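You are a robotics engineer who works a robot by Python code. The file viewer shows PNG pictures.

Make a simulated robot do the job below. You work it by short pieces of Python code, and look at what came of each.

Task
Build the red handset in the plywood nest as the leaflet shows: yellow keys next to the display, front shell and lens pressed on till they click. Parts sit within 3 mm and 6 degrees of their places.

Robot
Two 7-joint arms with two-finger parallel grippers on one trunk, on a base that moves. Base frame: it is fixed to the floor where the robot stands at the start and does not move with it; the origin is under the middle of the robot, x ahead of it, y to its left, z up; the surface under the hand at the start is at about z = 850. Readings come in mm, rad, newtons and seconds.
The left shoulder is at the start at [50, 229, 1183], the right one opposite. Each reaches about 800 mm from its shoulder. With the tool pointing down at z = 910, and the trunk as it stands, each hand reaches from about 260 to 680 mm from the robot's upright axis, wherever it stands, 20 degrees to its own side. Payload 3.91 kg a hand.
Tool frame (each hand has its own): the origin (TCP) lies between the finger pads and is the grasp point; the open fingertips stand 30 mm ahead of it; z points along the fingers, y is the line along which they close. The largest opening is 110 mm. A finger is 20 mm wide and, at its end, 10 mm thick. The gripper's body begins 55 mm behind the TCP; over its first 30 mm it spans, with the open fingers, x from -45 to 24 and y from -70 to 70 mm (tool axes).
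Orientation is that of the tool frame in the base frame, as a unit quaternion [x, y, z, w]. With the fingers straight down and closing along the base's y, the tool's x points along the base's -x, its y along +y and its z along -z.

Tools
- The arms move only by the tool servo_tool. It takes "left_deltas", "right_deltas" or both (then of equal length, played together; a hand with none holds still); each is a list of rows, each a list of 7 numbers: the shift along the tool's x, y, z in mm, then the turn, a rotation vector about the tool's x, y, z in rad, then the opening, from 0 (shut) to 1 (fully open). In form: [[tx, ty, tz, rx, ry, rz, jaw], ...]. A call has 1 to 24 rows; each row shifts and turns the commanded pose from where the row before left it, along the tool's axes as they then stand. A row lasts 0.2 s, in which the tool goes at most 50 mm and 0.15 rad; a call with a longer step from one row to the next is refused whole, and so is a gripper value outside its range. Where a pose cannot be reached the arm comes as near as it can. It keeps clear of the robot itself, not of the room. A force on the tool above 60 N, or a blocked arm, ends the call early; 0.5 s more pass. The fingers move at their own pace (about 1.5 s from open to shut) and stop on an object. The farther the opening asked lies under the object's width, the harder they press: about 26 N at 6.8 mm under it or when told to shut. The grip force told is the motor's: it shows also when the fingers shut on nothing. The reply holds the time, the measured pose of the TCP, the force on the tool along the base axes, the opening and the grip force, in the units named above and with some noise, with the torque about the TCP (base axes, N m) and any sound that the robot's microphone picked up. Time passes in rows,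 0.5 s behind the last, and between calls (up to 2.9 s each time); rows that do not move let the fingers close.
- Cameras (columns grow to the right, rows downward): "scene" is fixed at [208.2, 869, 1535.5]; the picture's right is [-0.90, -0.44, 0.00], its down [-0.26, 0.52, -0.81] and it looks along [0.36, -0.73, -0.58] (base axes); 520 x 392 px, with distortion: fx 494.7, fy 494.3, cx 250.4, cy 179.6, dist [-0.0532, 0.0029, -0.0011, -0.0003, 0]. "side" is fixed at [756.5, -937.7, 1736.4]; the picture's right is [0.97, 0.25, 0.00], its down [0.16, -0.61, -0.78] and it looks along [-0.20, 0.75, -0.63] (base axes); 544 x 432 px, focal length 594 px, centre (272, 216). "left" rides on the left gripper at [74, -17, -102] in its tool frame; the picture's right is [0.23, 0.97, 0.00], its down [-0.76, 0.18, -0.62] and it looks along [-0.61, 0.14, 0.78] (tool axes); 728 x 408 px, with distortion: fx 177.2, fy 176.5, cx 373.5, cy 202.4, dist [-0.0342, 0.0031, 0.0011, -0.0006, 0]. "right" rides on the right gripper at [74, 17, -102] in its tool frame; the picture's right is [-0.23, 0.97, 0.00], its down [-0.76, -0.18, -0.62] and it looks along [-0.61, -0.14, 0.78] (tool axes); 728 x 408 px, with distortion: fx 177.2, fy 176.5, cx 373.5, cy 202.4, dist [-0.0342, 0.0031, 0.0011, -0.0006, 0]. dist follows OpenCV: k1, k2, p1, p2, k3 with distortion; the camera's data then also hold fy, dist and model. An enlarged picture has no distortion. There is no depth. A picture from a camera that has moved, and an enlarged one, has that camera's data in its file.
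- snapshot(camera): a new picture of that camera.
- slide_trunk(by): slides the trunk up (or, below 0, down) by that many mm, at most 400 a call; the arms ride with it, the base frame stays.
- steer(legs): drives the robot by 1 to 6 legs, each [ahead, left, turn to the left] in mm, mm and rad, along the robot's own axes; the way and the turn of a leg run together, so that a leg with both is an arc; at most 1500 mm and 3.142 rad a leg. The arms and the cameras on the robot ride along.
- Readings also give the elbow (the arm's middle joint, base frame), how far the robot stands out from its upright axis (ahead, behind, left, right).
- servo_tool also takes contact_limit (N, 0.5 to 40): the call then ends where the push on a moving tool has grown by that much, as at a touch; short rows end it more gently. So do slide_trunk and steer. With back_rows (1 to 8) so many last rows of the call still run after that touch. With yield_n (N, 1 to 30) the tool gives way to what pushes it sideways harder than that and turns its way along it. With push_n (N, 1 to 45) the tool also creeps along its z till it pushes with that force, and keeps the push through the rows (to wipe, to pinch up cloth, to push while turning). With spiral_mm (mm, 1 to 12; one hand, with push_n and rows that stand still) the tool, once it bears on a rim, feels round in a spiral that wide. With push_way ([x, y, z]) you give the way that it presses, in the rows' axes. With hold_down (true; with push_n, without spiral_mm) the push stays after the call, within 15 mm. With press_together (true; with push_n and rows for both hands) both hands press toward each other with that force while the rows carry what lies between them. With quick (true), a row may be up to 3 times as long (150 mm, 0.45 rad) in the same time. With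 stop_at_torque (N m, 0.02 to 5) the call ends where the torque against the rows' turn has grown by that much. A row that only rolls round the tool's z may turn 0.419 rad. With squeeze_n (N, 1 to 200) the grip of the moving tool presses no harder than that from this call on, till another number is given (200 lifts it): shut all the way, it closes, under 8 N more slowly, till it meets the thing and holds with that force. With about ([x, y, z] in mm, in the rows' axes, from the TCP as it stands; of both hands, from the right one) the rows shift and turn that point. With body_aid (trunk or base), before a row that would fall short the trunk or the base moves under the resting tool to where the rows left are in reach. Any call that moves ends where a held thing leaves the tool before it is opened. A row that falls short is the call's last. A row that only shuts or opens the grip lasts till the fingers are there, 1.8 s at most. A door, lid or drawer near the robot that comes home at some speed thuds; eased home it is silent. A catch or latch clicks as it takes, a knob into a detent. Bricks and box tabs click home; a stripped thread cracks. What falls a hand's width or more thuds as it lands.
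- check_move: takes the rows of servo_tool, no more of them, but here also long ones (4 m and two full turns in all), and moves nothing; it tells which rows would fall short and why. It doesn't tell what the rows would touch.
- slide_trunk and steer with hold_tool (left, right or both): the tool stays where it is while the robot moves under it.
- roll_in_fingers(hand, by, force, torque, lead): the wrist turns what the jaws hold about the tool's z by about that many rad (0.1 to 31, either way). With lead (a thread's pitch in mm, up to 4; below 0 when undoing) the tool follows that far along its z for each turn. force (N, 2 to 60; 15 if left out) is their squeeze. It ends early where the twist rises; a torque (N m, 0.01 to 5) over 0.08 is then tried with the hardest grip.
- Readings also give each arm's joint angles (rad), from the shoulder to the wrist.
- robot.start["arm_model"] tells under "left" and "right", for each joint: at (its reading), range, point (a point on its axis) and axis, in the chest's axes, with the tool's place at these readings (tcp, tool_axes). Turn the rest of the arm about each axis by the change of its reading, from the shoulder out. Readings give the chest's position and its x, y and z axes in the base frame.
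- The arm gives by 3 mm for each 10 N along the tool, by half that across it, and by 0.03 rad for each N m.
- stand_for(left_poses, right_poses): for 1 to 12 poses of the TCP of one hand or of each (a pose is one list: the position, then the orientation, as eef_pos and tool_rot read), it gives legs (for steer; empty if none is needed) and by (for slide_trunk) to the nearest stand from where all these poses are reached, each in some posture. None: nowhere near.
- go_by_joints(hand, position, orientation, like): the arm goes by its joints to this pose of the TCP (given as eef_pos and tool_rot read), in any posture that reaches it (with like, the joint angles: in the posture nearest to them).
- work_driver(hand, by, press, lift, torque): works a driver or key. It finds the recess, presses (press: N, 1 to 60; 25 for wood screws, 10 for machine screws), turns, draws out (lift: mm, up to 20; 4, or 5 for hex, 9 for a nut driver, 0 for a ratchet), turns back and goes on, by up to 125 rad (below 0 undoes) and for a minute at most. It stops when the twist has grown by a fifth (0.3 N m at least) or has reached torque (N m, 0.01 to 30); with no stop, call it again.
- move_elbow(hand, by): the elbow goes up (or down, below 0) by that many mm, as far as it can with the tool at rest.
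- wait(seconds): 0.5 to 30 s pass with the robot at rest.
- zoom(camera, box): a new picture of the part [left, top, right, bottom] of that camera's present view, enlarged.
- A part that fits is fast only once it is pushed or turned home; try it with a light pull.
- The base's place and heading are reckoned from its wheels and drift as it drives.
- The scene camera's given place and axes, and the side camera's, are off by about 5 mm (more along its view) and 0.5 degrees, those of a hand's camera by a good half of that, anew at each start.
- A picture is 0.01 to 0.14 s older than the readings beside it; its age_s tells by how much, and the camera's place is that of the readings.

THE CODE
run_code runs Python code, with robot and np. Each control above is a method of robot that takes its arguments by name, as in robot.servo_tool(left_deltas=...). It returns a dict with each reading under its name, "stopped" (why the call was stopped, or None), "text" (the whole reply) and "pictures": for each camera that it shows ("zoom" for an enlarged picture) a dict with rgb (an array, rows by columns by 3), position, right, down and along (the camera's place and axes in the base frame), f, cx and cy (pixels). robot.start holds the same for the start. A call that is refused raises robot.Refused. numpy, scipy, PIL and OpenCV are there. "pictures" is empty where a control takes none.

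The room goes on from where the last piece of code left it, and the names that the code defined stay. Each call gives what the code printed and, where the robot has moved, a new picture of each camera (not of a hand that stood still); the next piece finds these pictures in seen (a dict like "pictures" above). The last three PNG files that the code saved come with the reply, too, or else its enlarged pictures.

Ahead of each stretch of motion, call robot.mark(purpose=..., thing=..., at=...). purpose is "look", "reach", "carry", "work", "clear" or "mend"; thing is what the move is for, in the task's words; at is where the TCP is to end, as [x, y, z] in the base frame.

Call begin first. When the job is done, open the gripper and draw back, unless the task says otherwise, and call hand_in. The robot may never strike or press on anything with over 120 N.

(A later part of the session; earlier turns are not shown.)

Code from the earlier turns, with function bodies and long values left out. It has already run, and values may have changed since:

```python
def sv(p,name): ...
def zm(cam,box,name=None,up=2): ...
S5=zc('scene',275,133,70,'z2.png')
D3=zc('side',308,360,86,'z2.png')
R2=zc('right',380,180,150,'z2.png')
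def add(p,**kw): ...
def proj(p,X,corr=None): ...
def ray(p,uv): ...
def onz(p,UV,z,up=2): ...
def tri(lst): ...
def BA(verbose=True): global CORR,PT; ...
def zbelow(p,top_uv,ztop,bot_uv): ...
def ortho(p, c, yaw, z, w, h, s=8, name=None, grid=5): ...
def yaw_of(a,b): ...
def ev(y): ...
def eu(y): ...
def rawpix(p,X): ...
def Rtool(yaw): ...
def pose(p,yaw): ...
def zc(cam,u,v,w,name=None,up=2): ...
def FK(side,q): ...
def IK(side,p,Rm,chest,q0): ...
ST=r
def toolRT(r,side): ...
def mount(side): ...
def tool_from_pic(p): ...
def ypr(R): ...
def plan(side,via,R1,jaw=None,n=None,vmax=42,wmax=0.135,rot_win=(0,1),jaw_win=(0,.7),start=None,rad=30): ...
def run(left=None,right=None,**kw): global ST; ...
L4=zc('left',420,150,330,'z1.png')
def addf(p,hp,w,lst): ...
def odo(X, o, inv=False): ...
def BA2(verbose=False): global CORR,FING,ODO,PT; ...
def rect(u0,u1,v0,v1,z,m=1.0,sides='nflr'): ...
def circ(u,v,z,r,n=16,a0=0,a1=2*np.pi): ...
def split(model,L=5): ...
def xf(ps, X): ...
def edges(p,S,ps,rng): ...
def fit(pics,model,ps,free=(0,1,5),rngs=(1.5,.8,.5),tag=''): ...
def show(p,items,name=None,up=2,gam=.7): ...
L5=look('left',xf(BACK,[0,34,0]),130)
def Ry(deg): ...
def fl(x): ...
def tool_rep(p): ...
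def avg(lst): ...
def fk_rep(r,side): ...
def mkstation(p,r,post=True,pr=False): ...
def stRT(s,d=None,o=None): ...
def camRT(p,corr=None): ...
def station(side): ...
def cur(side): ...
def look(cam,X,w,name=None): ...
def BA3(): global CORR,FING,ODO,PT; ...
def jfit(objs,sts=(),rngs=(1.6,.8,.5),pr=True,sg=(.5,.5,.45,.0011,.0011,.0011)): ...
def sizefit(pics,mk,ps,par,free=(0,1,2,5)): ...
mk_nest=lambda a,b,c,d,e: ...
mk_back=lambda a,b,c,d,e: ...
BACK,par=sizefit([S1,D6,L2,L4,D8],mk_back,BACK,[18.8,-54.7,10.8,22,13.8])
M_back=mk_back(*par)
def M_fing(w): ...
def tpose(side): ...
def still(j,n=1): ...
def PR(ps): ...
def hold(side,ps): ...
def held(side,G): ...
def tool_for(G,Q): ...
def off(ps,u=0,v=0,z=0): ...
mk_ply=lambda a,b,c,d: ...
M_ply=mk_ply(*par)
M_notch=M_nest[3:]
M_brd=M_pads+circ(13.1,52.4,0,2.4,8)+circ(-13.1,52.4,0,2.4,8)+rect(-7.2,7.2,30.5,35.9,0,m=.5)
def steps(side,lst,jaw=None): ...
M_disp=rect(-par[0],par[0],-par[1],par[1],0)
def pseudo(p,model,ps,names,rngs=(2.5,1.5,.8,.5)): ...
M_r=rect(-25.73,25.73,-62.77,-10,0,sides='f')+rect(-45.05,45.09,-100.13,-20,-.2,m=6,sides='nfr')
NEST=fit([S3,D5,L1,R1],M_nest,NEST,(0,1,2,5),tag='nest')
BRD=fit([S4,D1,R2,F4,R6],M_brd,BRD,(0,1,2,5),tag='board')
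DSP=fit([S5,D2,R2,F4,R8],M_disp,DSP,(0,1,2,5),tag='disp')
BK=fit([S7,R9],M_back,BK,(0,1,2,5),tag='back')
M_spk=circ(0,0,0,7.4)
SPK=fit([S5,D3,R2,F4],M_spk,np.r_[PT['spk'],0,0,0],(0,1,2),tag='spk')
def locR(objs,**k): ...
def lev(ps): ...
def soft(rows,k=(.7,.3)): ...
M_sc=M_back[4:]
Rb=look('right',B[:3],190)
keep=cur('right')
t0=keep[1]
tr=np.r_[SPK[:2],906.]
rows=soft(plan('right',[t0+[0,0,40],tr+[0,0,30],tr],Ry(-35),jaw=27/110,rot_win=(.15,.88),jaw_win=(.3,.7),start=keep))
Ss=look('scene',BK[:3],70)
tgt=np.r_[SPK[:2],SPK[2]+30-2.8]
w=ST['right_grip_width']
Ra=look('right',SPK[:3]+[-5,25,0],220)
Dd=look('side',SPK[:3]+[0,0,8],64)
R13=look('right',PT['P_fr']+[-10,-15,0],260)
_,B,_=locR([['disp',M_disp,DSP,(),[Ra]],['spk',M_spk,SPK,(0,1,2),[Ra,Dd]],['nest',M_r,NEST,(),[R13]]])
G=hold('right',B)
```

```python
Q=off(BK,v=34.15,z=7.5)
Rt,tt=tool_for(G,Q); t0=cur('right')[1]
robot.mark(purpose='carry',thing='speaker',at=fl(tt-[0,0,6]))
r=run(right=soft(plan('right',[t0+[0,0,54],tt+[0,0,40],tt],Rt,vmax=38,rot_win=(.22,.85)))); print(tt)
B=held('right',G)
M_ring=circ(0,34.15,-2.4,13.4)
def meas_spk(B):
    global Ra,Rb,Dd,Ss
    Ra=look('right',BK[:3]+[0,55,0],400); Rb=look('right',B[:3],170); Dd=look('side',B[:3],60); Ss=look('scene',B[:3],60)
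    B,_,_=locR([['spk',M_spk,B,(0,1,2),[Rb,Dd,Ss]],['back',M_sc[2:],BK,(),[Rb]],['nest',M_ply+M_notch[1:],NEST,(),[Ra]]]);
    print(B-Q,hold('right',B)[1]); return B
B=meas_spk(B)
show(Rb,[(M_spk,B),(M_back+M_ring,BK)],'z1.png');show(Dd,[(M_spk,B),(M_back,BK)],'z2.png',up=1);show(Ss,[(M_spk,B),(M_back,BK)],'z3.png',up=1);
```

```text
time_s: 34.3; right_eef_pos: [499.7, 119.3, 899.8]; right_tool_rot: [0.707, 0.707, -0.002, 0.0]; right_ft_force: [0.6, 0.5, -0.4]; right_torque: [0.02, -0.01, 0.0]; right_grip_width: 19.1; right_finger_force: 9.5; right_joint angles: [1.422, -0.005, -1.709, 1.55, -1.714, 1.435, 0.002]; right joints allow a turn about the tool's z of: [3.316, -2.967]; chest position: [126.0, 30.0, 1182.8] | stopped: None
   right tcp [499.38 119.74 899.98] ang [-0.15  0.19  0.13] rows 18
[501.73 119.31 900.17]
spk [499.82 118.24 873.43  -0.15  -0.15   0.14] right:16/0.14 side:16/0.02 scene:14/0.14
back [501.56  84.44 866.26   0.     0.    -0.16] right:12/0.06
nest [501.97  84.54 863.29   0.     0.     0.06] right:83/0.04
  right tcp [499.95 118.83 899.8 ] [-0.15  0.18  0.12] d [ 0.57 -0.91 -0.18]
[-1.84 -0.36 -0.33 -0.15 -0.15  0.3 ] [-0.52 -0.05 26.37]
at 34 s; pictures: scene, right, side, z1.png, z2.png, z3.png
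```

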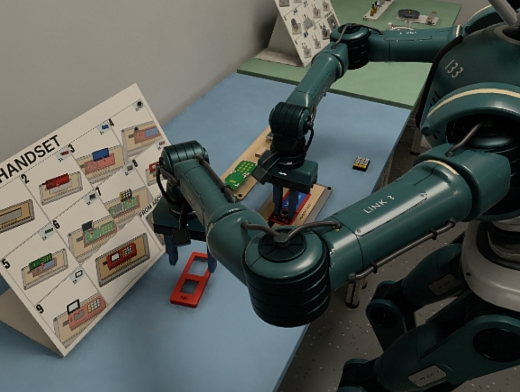

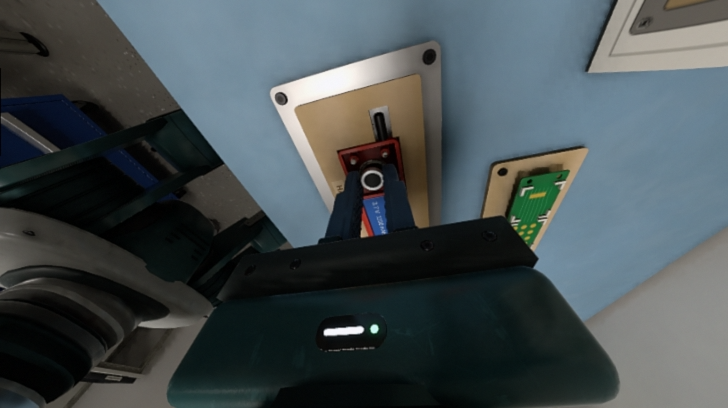

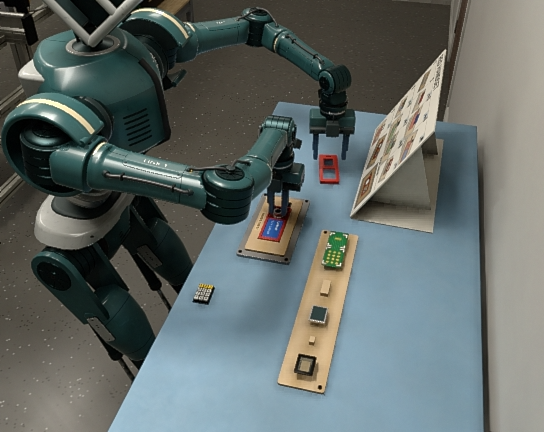

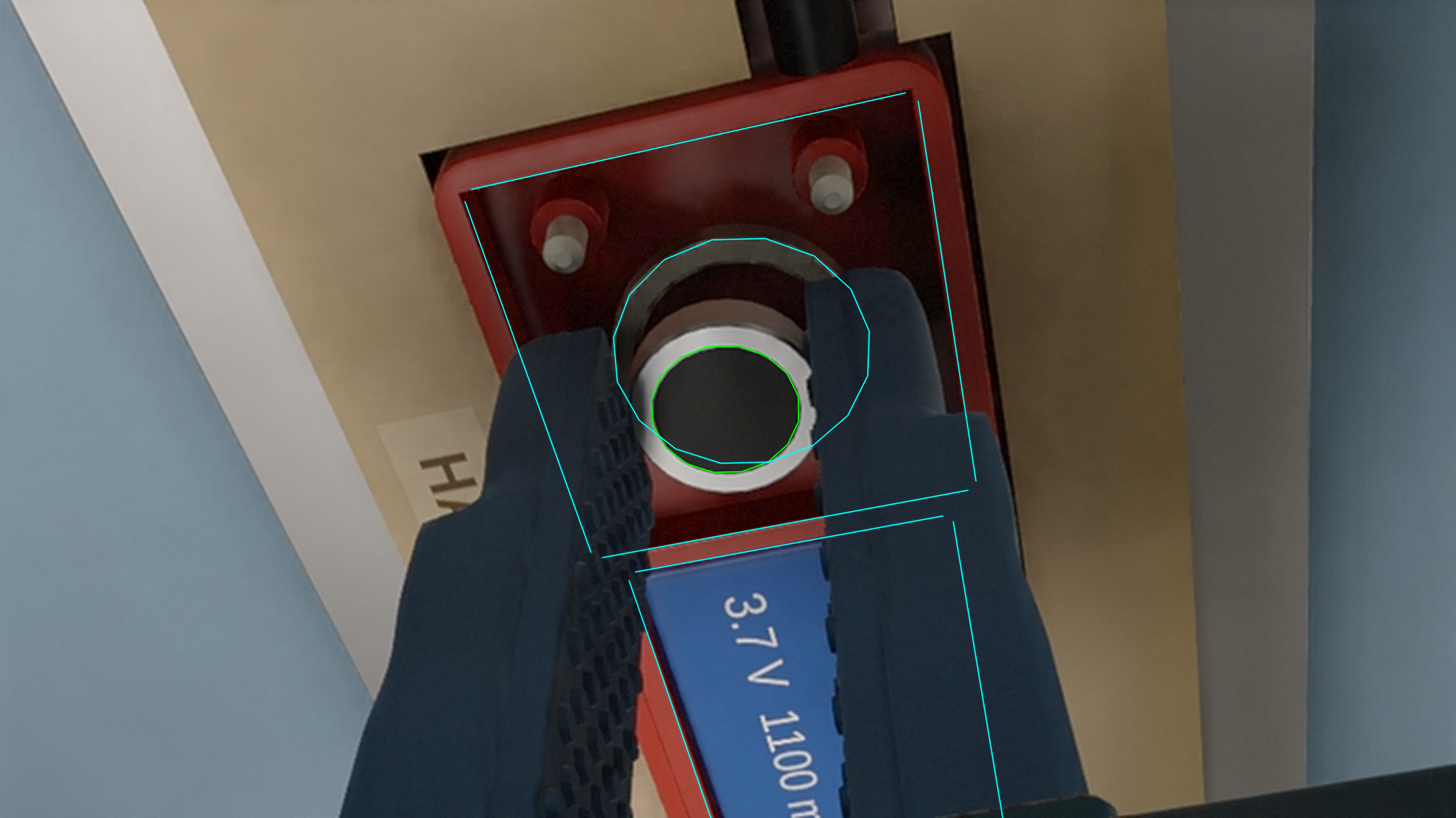

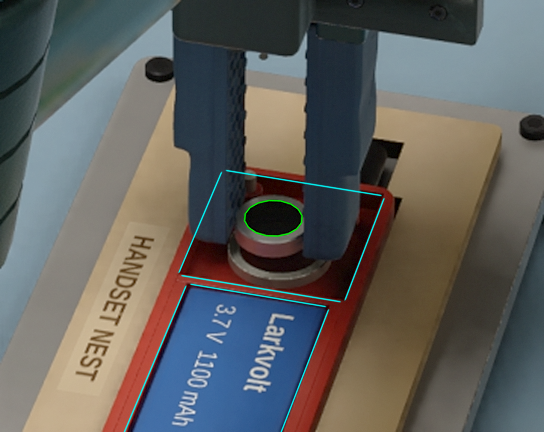

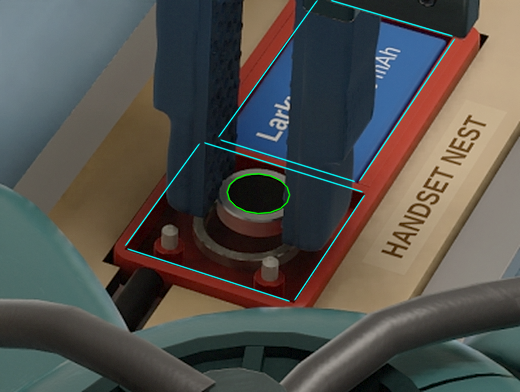

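```python
r=run(right=steps('right',[(.9,.15,-.8,0),(.85,.15,-1.2,0),(0,0,-1.3,0)]))
B=meas_spk(held('right',G))
show(Rb,[(M_spk,B),(M_back+M_ring,BK)],'z1.png',up=1);
```

```text
time_s: 35.1; right_eef_pos: [501.4, 117.0, 896.7]; right_tool_rot: [0.707, 0.707, -0.002, 0.0]; right_ft_force: [-0.1, 0.7, 0.9]; right_torque: [0.02, 0.01, 0.03]; right_grip_width: 19.1; right_finger_force: 9.9; right_joint angles: [1.417, -0.005, -1.712, 1.543, -1.717, 1.429, -0.005]; right joints allow a turn about the tool's z of: [3.316, -2.967]; chest position: [126.0, 30.1, 1182.8] | stopped: None
   right tcp [500.93 119.17 896.75] ang [-0.1   0.24  0.16] rows 3
spk [501.28 118.24 870.72  -0.11  -0.1    0.16] right:16/0.10 side:16/0.02 scene:14/0.07
back [501.56  84.44 866.26   0.     0.    -0.16] right:13/0.09
nest [501.97  84.54 863.29   0.     0.     0.06] right:74/0.03
  right tcp [501.37 118.76 896.9 ] [-0.11  0.23  0.14] d [ 0.44 -0.41  0.15]
[-0.38 -0.36 -3.04 -0.11 -0.1   0.32] [-0.47  0.01 26.18]
at 35 s; pictures: scene, right, side, z1.png
```

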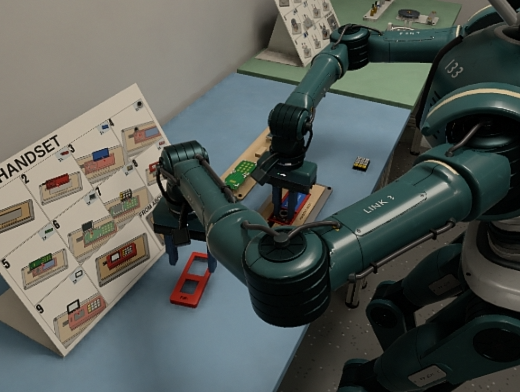

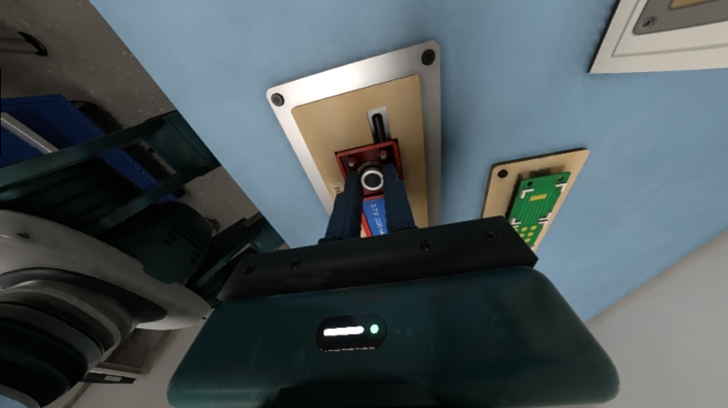

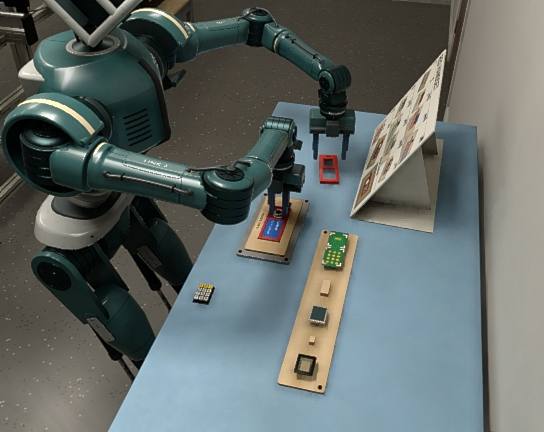

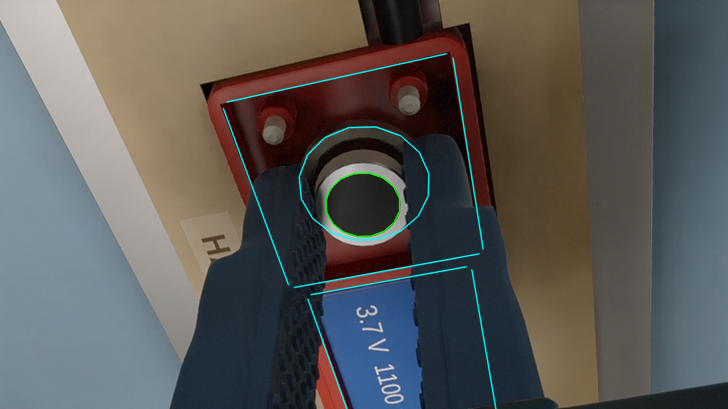

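```python
r=run(right=steps('right',[(.3,.3,-.6,0),(0,0,-1.,0),(0,0,-1.,0)]),contact_limit=3)
B=meas_spk(held('right',G))
show(Rb,[(M_spk,B)],'z1.png');show(Dd,[],'z2.png');show(Ss,[],'z3.png');
```

```text
time_s: 35.9; right_eef_pos: [502.6, 117.1, 894.6]; right_tool_rot: [0.707, 0.707, -0.002, 0.0]; right_ft_force: [-0.1, -0.8, 0.9]; right_torque: [-0.01, 0.03, -0.02]; right_grip_width: 19.1; right_finger_force: 10.0; right_joint angles: [1.414, -0.007, -1.714, 1.536, -1.721, 1.426, -0.009]; right joints allow a turn about the tool's z of: [3.316, -2.967]; chest position: [126.0, 30.0, 1182.8] | stopped: None
   right tcp [502.06 118.76 894.81] ang [-0.12  0.18  0.14] rows 3
spk [502.33 118.18 868.49  -0.12  -0.16   0.14] right:16/0.06 side:16/0.02 scene:14/0.07
back [501.56  84.44 866.26   0.     0.    -0.16] right:13/0.05
nest [501.97  84.54 863.29   0.     0.     0.06] right:80/0.03
  right tcp [502.35 118.75 894.73] [-0.1   0.18  0.13] d [ 0.29 -0.01 -0.08]
[ 0.68 -0.41 -5.27 -0.12 -0.16  0.31] [-0.52  0.06 26.24]
at 36 s; pictures: scene, side, z1.png, z2.png, z3.png
```

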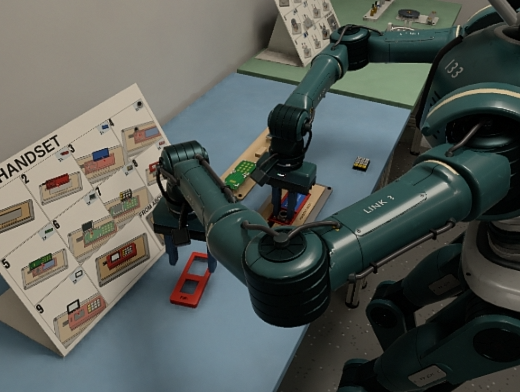

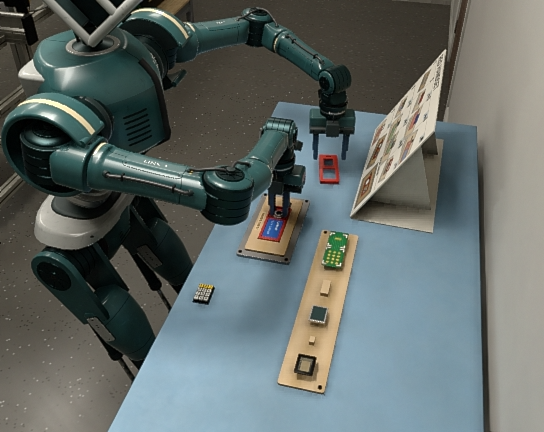

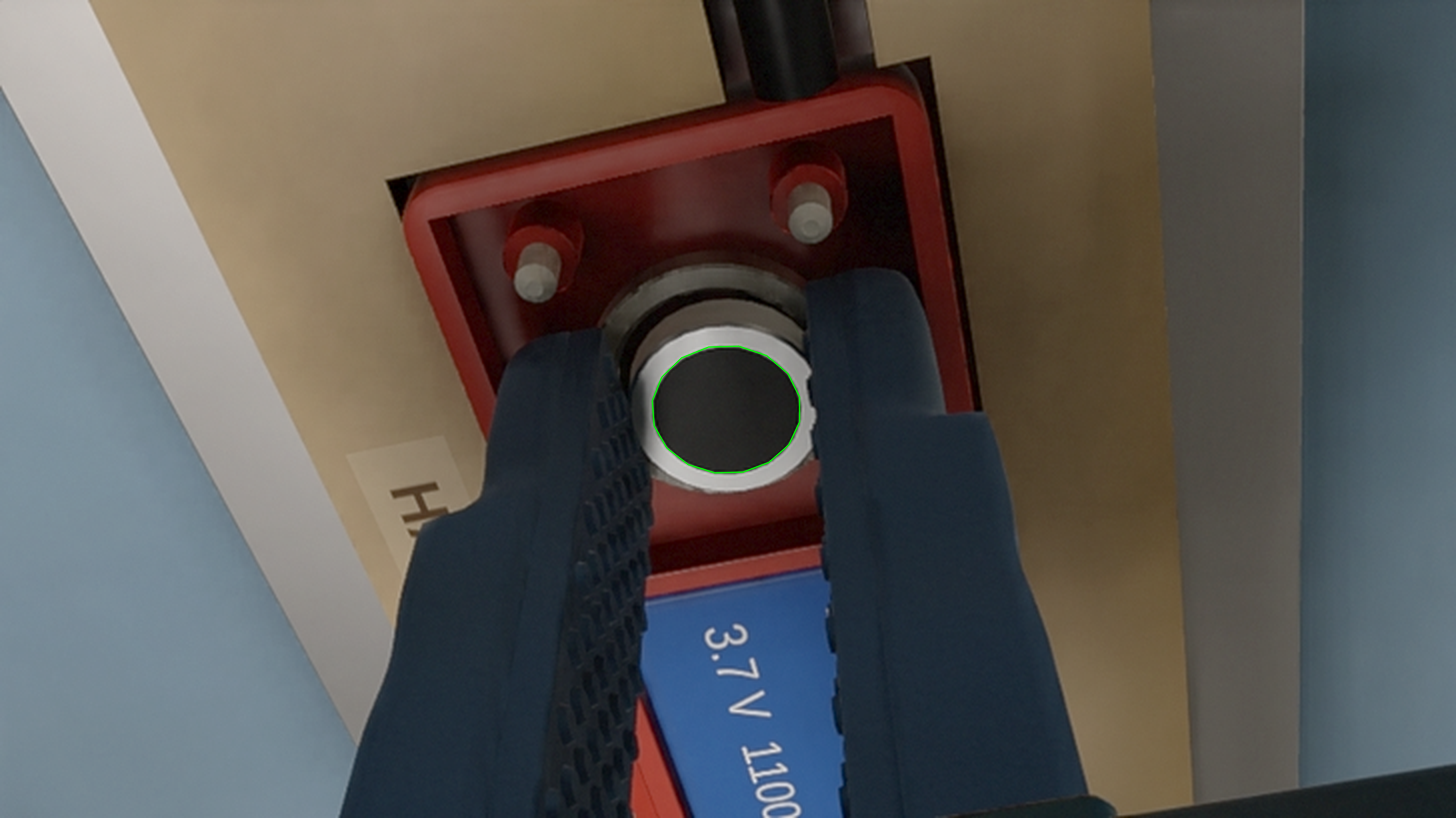

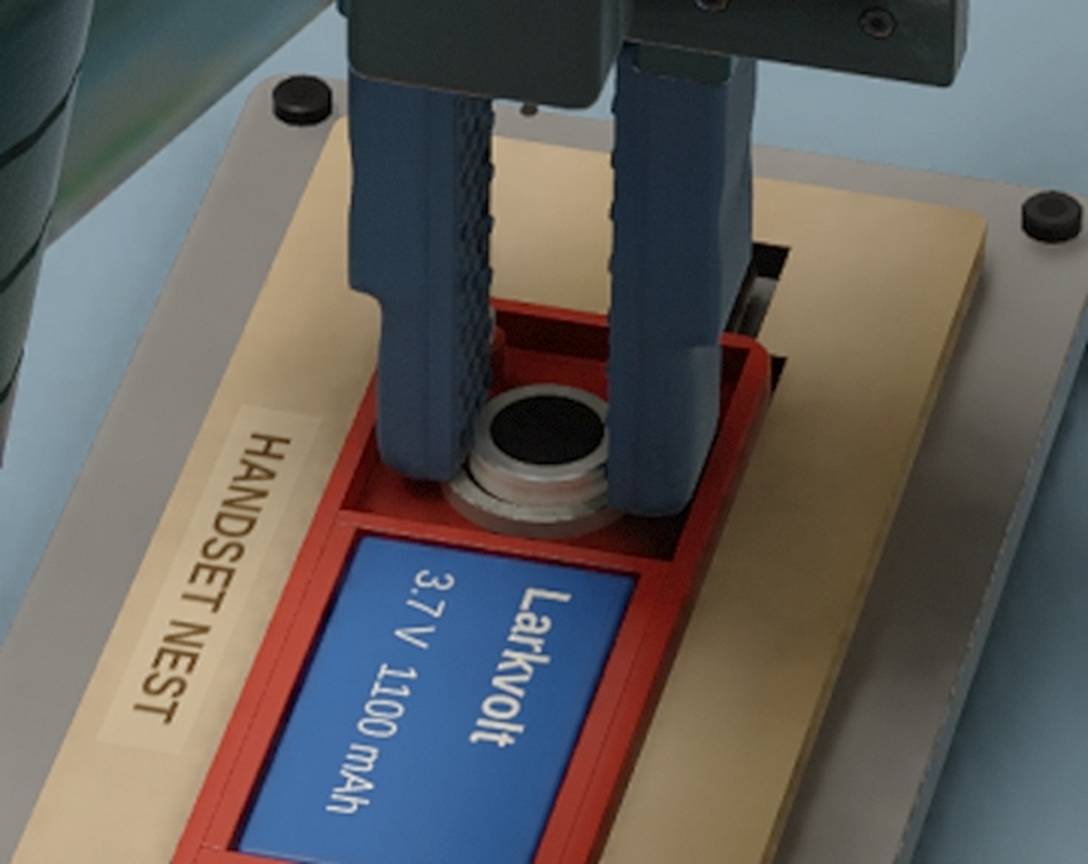

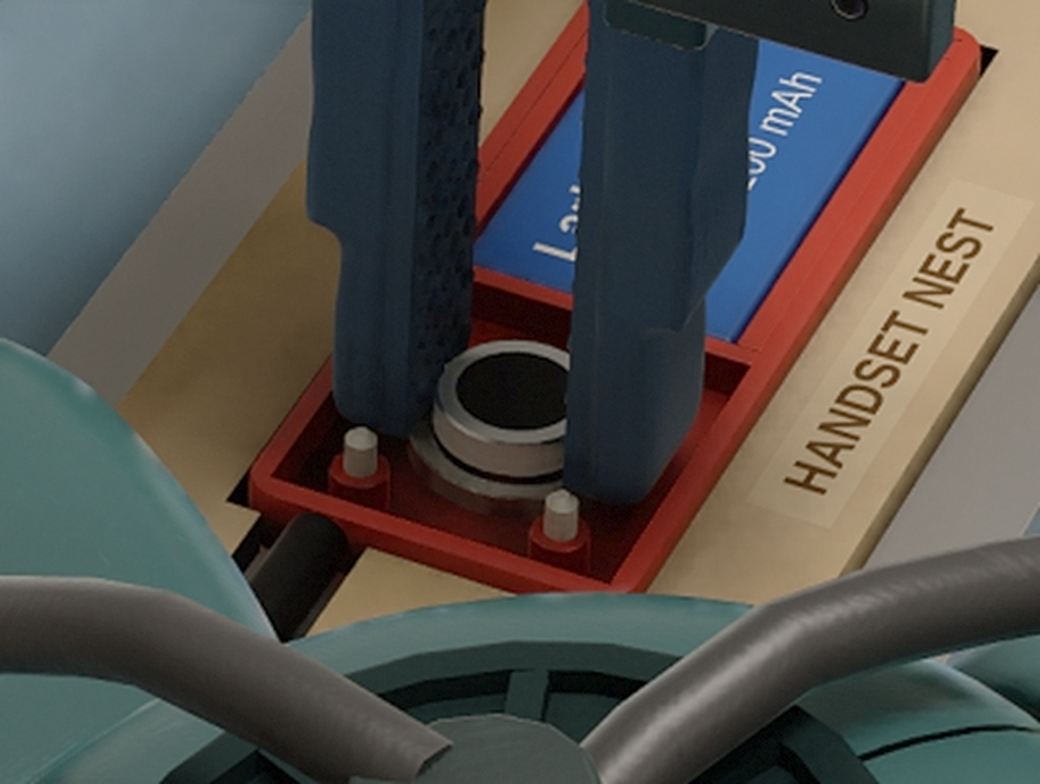

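```python
r=run(right=steps('right',[(-.35,.25,-.1,0),(-.3,.2,-.2,0)]),contact_limit=3)
B=meas_spk(held('right',G))
show(Rb,[(M_spk,B)],'z1.png',up=1);show(Dd,[],'z2.png',up=1);show(Ss,[],'z3.png',up=1);
```

```text
time_s: 36.4; right_eef_pos: [501.7, 119.4, 894.3]; right_tool_rot: [0.707, 0.707, -0.002, 0.0]; right_ft_force: [-0.1, -0.9, 2.0]; right_torque: [-0.02, 0.0, 0.01]; right_grip_width: 19.1; right_finger_force: 9.8; right_joint angles: [1.414, -0.009, -1.714, 1.534, -1.721, 1.426, -0.007]; right joints allow a turn about the tool's z of: [3.316, -2.967]; chest position: [126.0, 30.0, 1182.8] | stopped: None
   right tcp [501.65 119.84 895.09] ang [-0.11  0.16  0.09] rows 2
spk [501.96 119.15 868.18  -0.12  -0.18   0.09] right:16/0.09 side:16/0.02 scene:14/0.08
back [501.56  84.44 866.26   0.     0.    -0.16] right:13/0.04
nest [501.97  84.54 863.29   0.     0.     0.06] right:83/0.04
  right tcp [501.93 119.7  894.47] [-0.09  0.16  0.09] d [ 0.27 -0.14 -0.62]
[ 0.3   0.56 -5.58 -0.12 -0.18  0.25] [-0.51  0.1  26.29]
at 36 s; pictures: scene, side, z1.png, z2.png, z3.png
```

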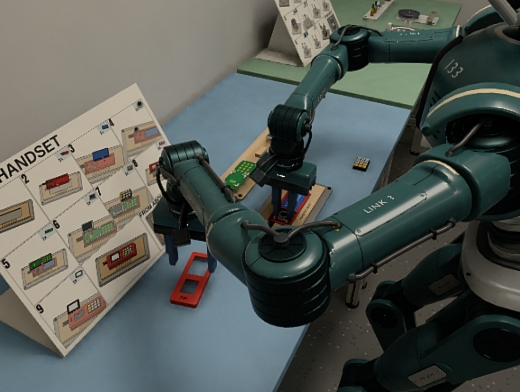

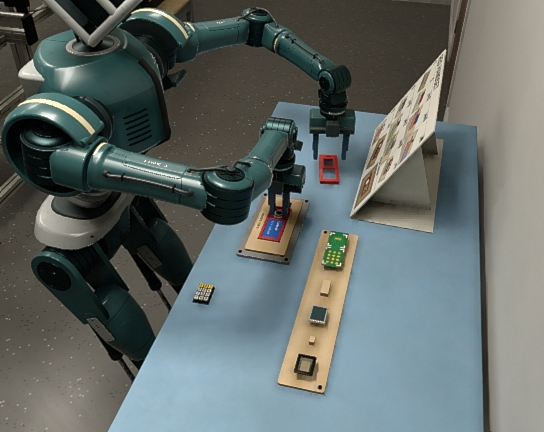

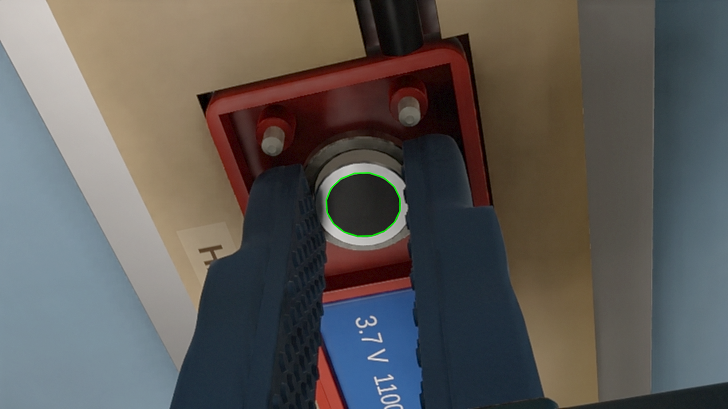

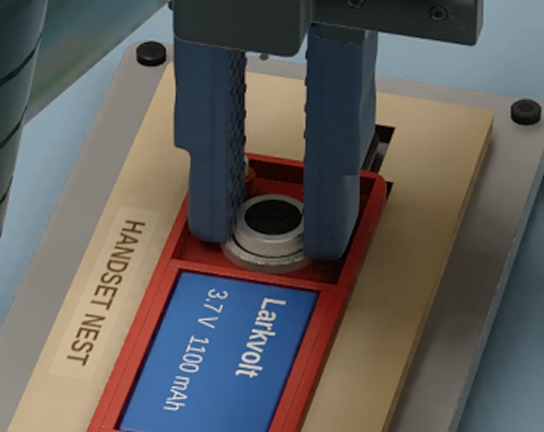

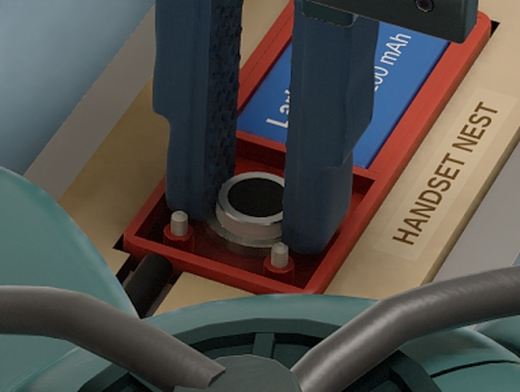

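```python
BACK2=fit([L4,L5],M_back,BACK,(0,1,5))
ortho(L5,xf(BACK2,[0,34.15,0]),np.radians(BACK2[5]),BACK2[2]-3.6,32,32,s=24,name='z1.png',grid=1);
```

```text
at 36 s; pictures: z1.png
```

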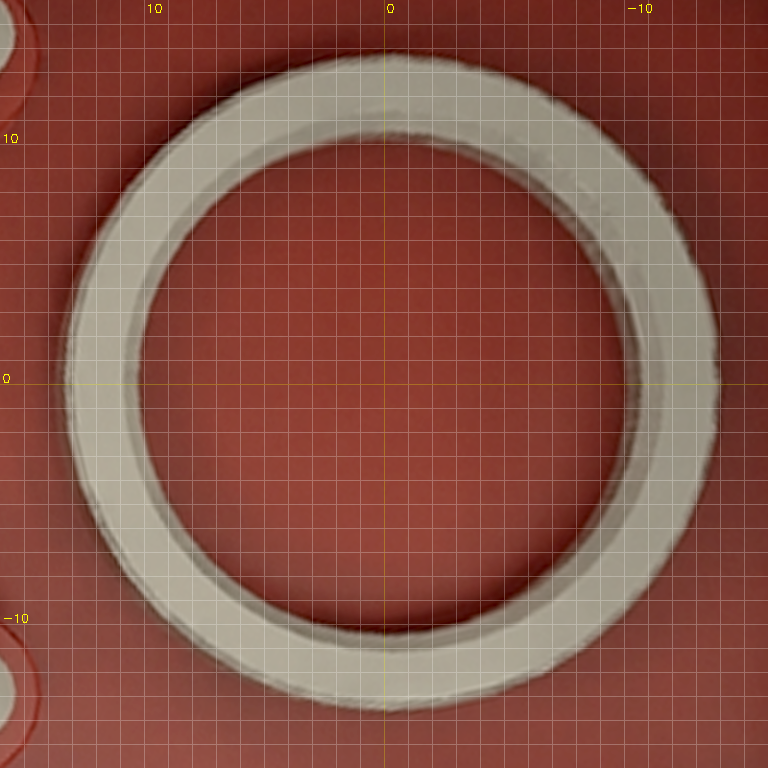

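```python
robot.mark(purpose='clear',thing='speaker',at=fl(cur('right')[1]+[0,0,35]))
r=run(right=still(22.4/110))
B=meas_spk(off(BK,v=34.1,z=-.5))
show(Rb,[(M_spk,B)],'z1.png',up=1);show(Dd,[],'z2.png',up=1);show(Ss,[],'z3.png',up=1);
```

```text
time_s: 37.1; right_eef_pos: [502.2, 120.4, 894.4]; right_tool_rot: [0.707, 0.708, -0.001, 0.001]; right_ft_force: [-0.4, -0.1, 1.3]; right_mean force: [0.04, -0.41, 2.68]; right_torque: [0.03, -0.05, 0.0]; right_grip_width: 23.2; right_finger_force: 0.2; right_joint angles: [1.414, -0.01, -1.716, 1.534, -1.723, 1.426, -0.003]; right joints allow a turn about the tool's z of: [3.316, -2.967]; chest position: [125.9, 30.0, 1182.8] | stopped: None
   right tcp [501.49 120.73 895.22] ang [-0.16  0.04  0.07] rows 1
spk [501.61 119.28 866.08   0.     0.    -0.16] right:16/0.17 side:16/0.04 scene:16/0.08
back [501.56  84.44 866.26   0.     0.    -0.16] right:14/0.27
nest [501.97  84.54 863.29   0.     0.     0.06] right:80/0.03
  right tcp [501.68 120.26 894.54] [-0.17  0.04  0.05] d [ 0.19 -0.47 -0.67]
[-0.05  0.69 -7.68  0.    0.    0.  ] [-0.9  -0.06 28.46]
at 37 s; pictures: scene, right, side, z1.png, z2.png, z3.png
```

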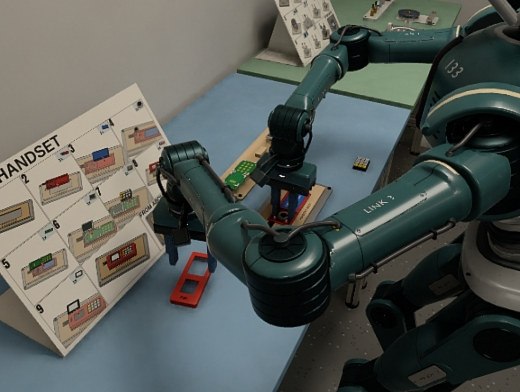

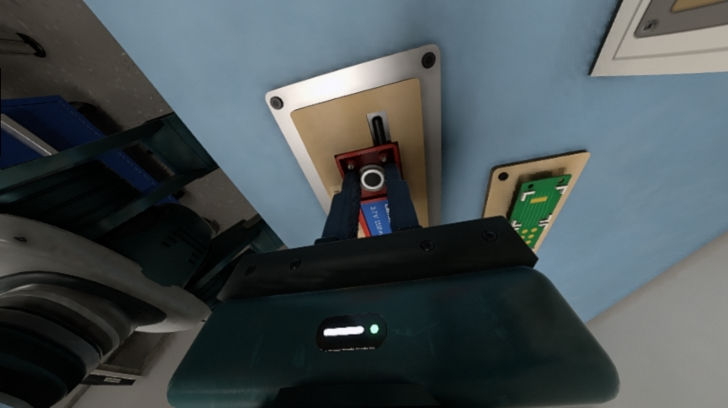

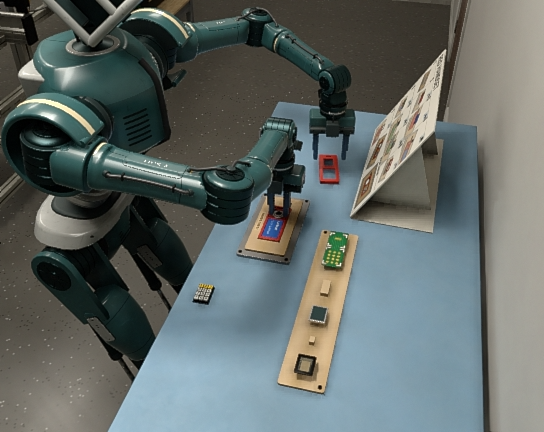

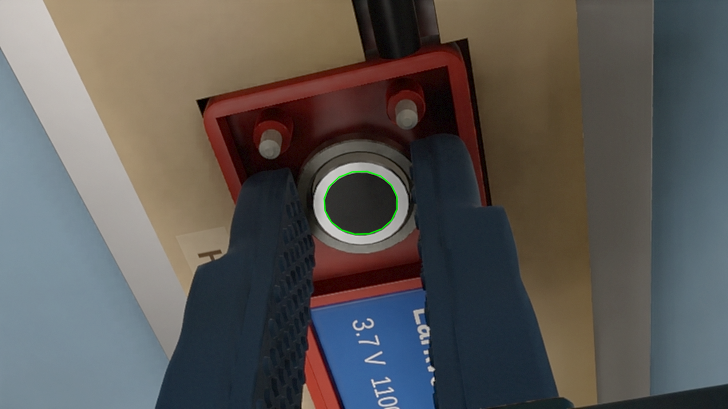

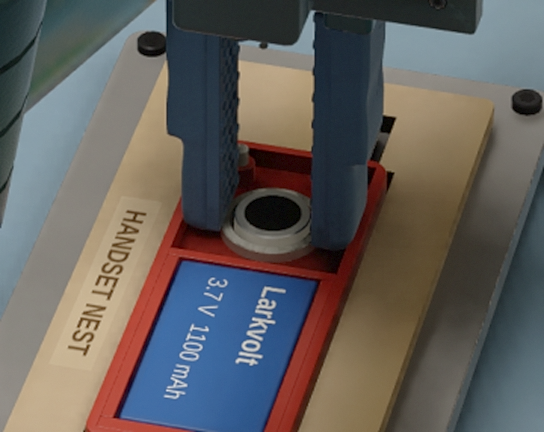

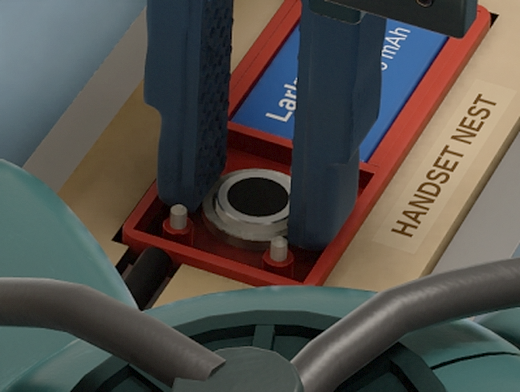

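```python
t0=cur('right')[1]; tr=np.r_[BRD[:2],909.]
rows=soft(plan('right',[t0+[0,0,40],tr+[0,0,26],tr],Ry(BRD[5]),jaw=50/110,rot_win=(.25,.88),jaw_win=(.35,.7),vmax=34))
robot.mark(purpose='reach',thing='circuit board',at=fl(np.r_[BRD[:2],894.3]))
r=run(right=rows); print(tr)
Ss=look('scene',BK[:3],70)
BK=fit([Ss],M_back,BK,(0,1,5),tag='back')
print(fit([Ss],M_spk,B,(0,2)),fit([Ss],M_spk,B,(0,1)))
show(look('scene',BK[:3]+[0,25,0],50),[],'z1.png')
Ra=look('right',BRD[:3]+[0,15,0],330); Rn=look('right',NEST[:3]+[20,-40,0],400)
locR([['brd',M_brd,BRD,(),[Ra]],['nest',M_r,NEST,(),[Rn]]]);
show(Ra,[(M_brd,BRD)],'z2.png');
```

```text
time_s: 39.6; right_eef_pos: [652.4, 28.8, 907.7]; right_tool_rot: [0.706, 0.708, -0.001, -0.001]; right_ft_force: [-0.2, 0.4, 0.0]; right_torque: [-0.01, 0.03, 0.0]; right_grip_width: 50.3; right_finger_force: 0.1; right_joint angles: [1.445, 0.117, -1.655, 1.14, -1.641, 1.431, -0.541]; right joints allow a turn about the tool's z of: [3.491, -2.443]; chest position: [126.0, 30.0, 1182.8] | stopped: None
   right tcp [651.38  29.45 908.68] ang [-0.01  0.18  0.17] rows 11
[652.13  29.92 909.  ]
back [501.39  85.39 866.26   0.     0.     0.14] n 74 / 74 med|r| 0.06
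[501.47 119.28 865.77   0.     0.    -0.16] [501.33 119.64 866.08   0.     0.    -0.16]
brd [652.13  29.92 867.08   0.     0.     0.07] right:120/0.04
nest [501.97  84.54 863.29   0.     0.     0.06] right:54/0.04
  right tcp [652.15  29.63 908.11] [-0.    0.17  0.17] d [ 0.77  0.18 -0.58]
at 40 s; pictures: scene, right, side, z1.png, z2.png
```

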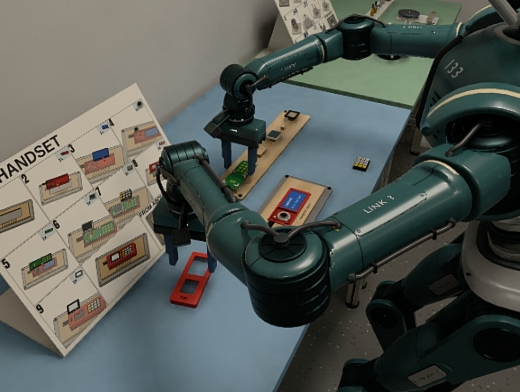

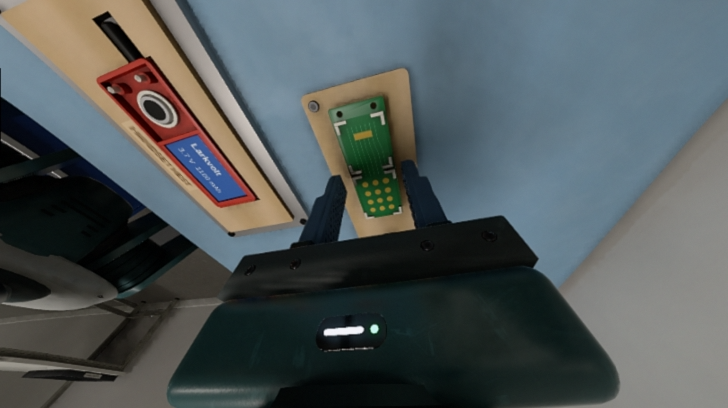

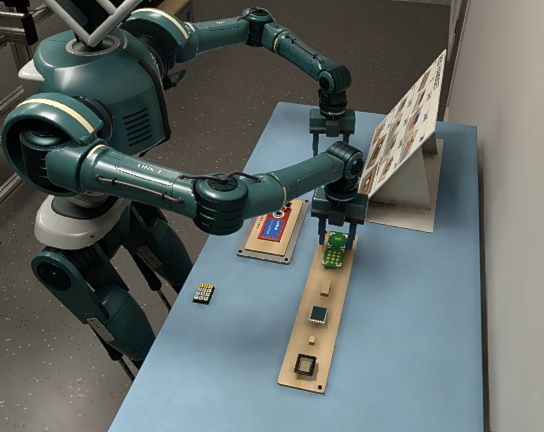

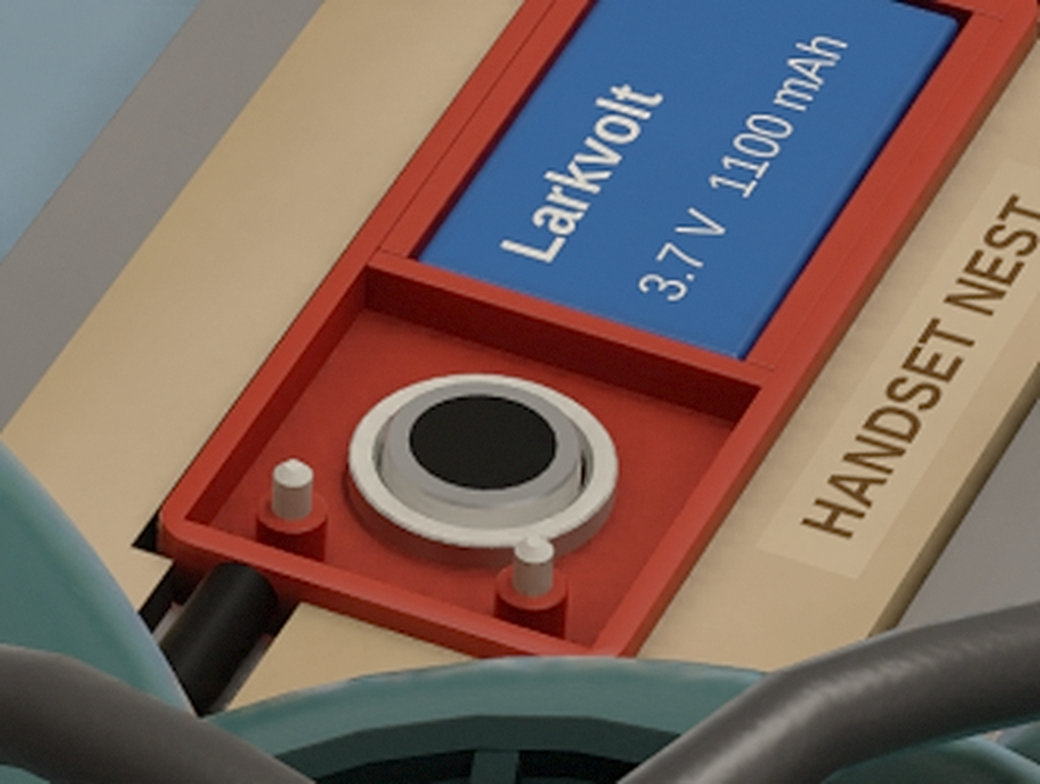

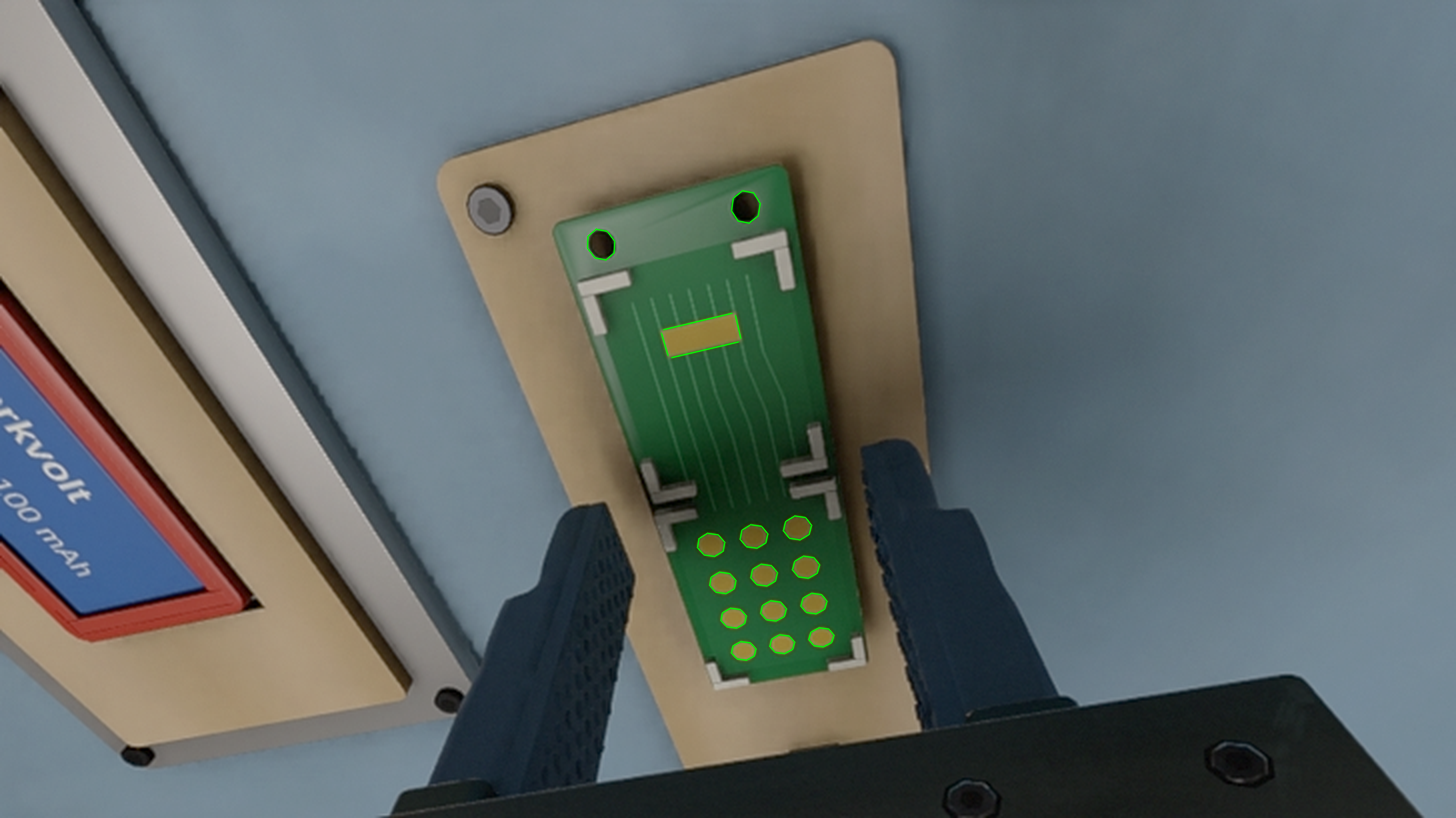

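```python
Rk=look('right',BK[:3]+[0,15,0],330)
BK6=fit([Ss,Rk],M_back,BK,(0,1,2,3,4,5),tag='back 6dof'); BK=fit([Ss,Rk],M_back,BK,(0,1,5),tag='back')
print(fit([Ss,Rk],M_spk,B,(0,1,2)))
RbrdA=look('right',BRD[:3]+[0,27,0],150); RbrdB=look('right',BRD[:3]+[0,-25,0],110)
tgt=np.r_[BRD[:2],894.3]
r=run(right=soft(plan('right',[tgt],Ry(BRD[5]),n=3))); print(tgt)
Ra=look('right',BRD[:3]+[0,15,0],330); Rn=look('right',NEST[:3]+[20,-40,0],400)
locR([['brd',M_brd,BRD,(),[Ra]],['nest',M_r,NEST,(),[Rn]]]);
show(Rk,[(M_back,BK)],'z1.png');
```

```text
back 6dof [501.5   85.31 866.07   0.17  -0.19   0.19] n 148 / 148 med|r| 0.07
back [501.42  85.35 866.26   0.     0.     0.12] n 148 / 148 med|r| 0.08
[501.48 119.47 865.85   0.     0.    -0.16]
time_s: 40.7; right_eef_pos: [651.1, 29.2, 895.0]; right_tool_rot: [0.707, 0.707, 0.002, 0.0]; right_ft_force: [0.8, 0.5, 0.2]; right_torque: [-0.04, 0.0, 0.02]; right_grip_width: 50.3; right_finger_force: 0.0; right_joint angles: [1.422, 0.117, -1.667, 1.14, -1.66, 1.401, -0.536]; right joints allow a turn about the tool's z of: [3.491, -2.443]; chest position: [126.1, 30.1, 1182.8] | stopped: None
   right tcp [650.73  29.79 894.64] ang [ 0.18 -0.21  0.14] rows 4
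[652.13  29.92 894.3 ]
brd [652.13  29.92 867.08   0.     0.     0.07] right:120/0.04
nest [501.97  84.54 863.29   0.     0.     0.06] right:54/0.04
  right tcp [651.14  30.33 893.71] [ 0.2  -0.25  0.13] d [ 0.41  0.55 -0.93]
at 41 s; pictures: scene, right, side, z1.png
```

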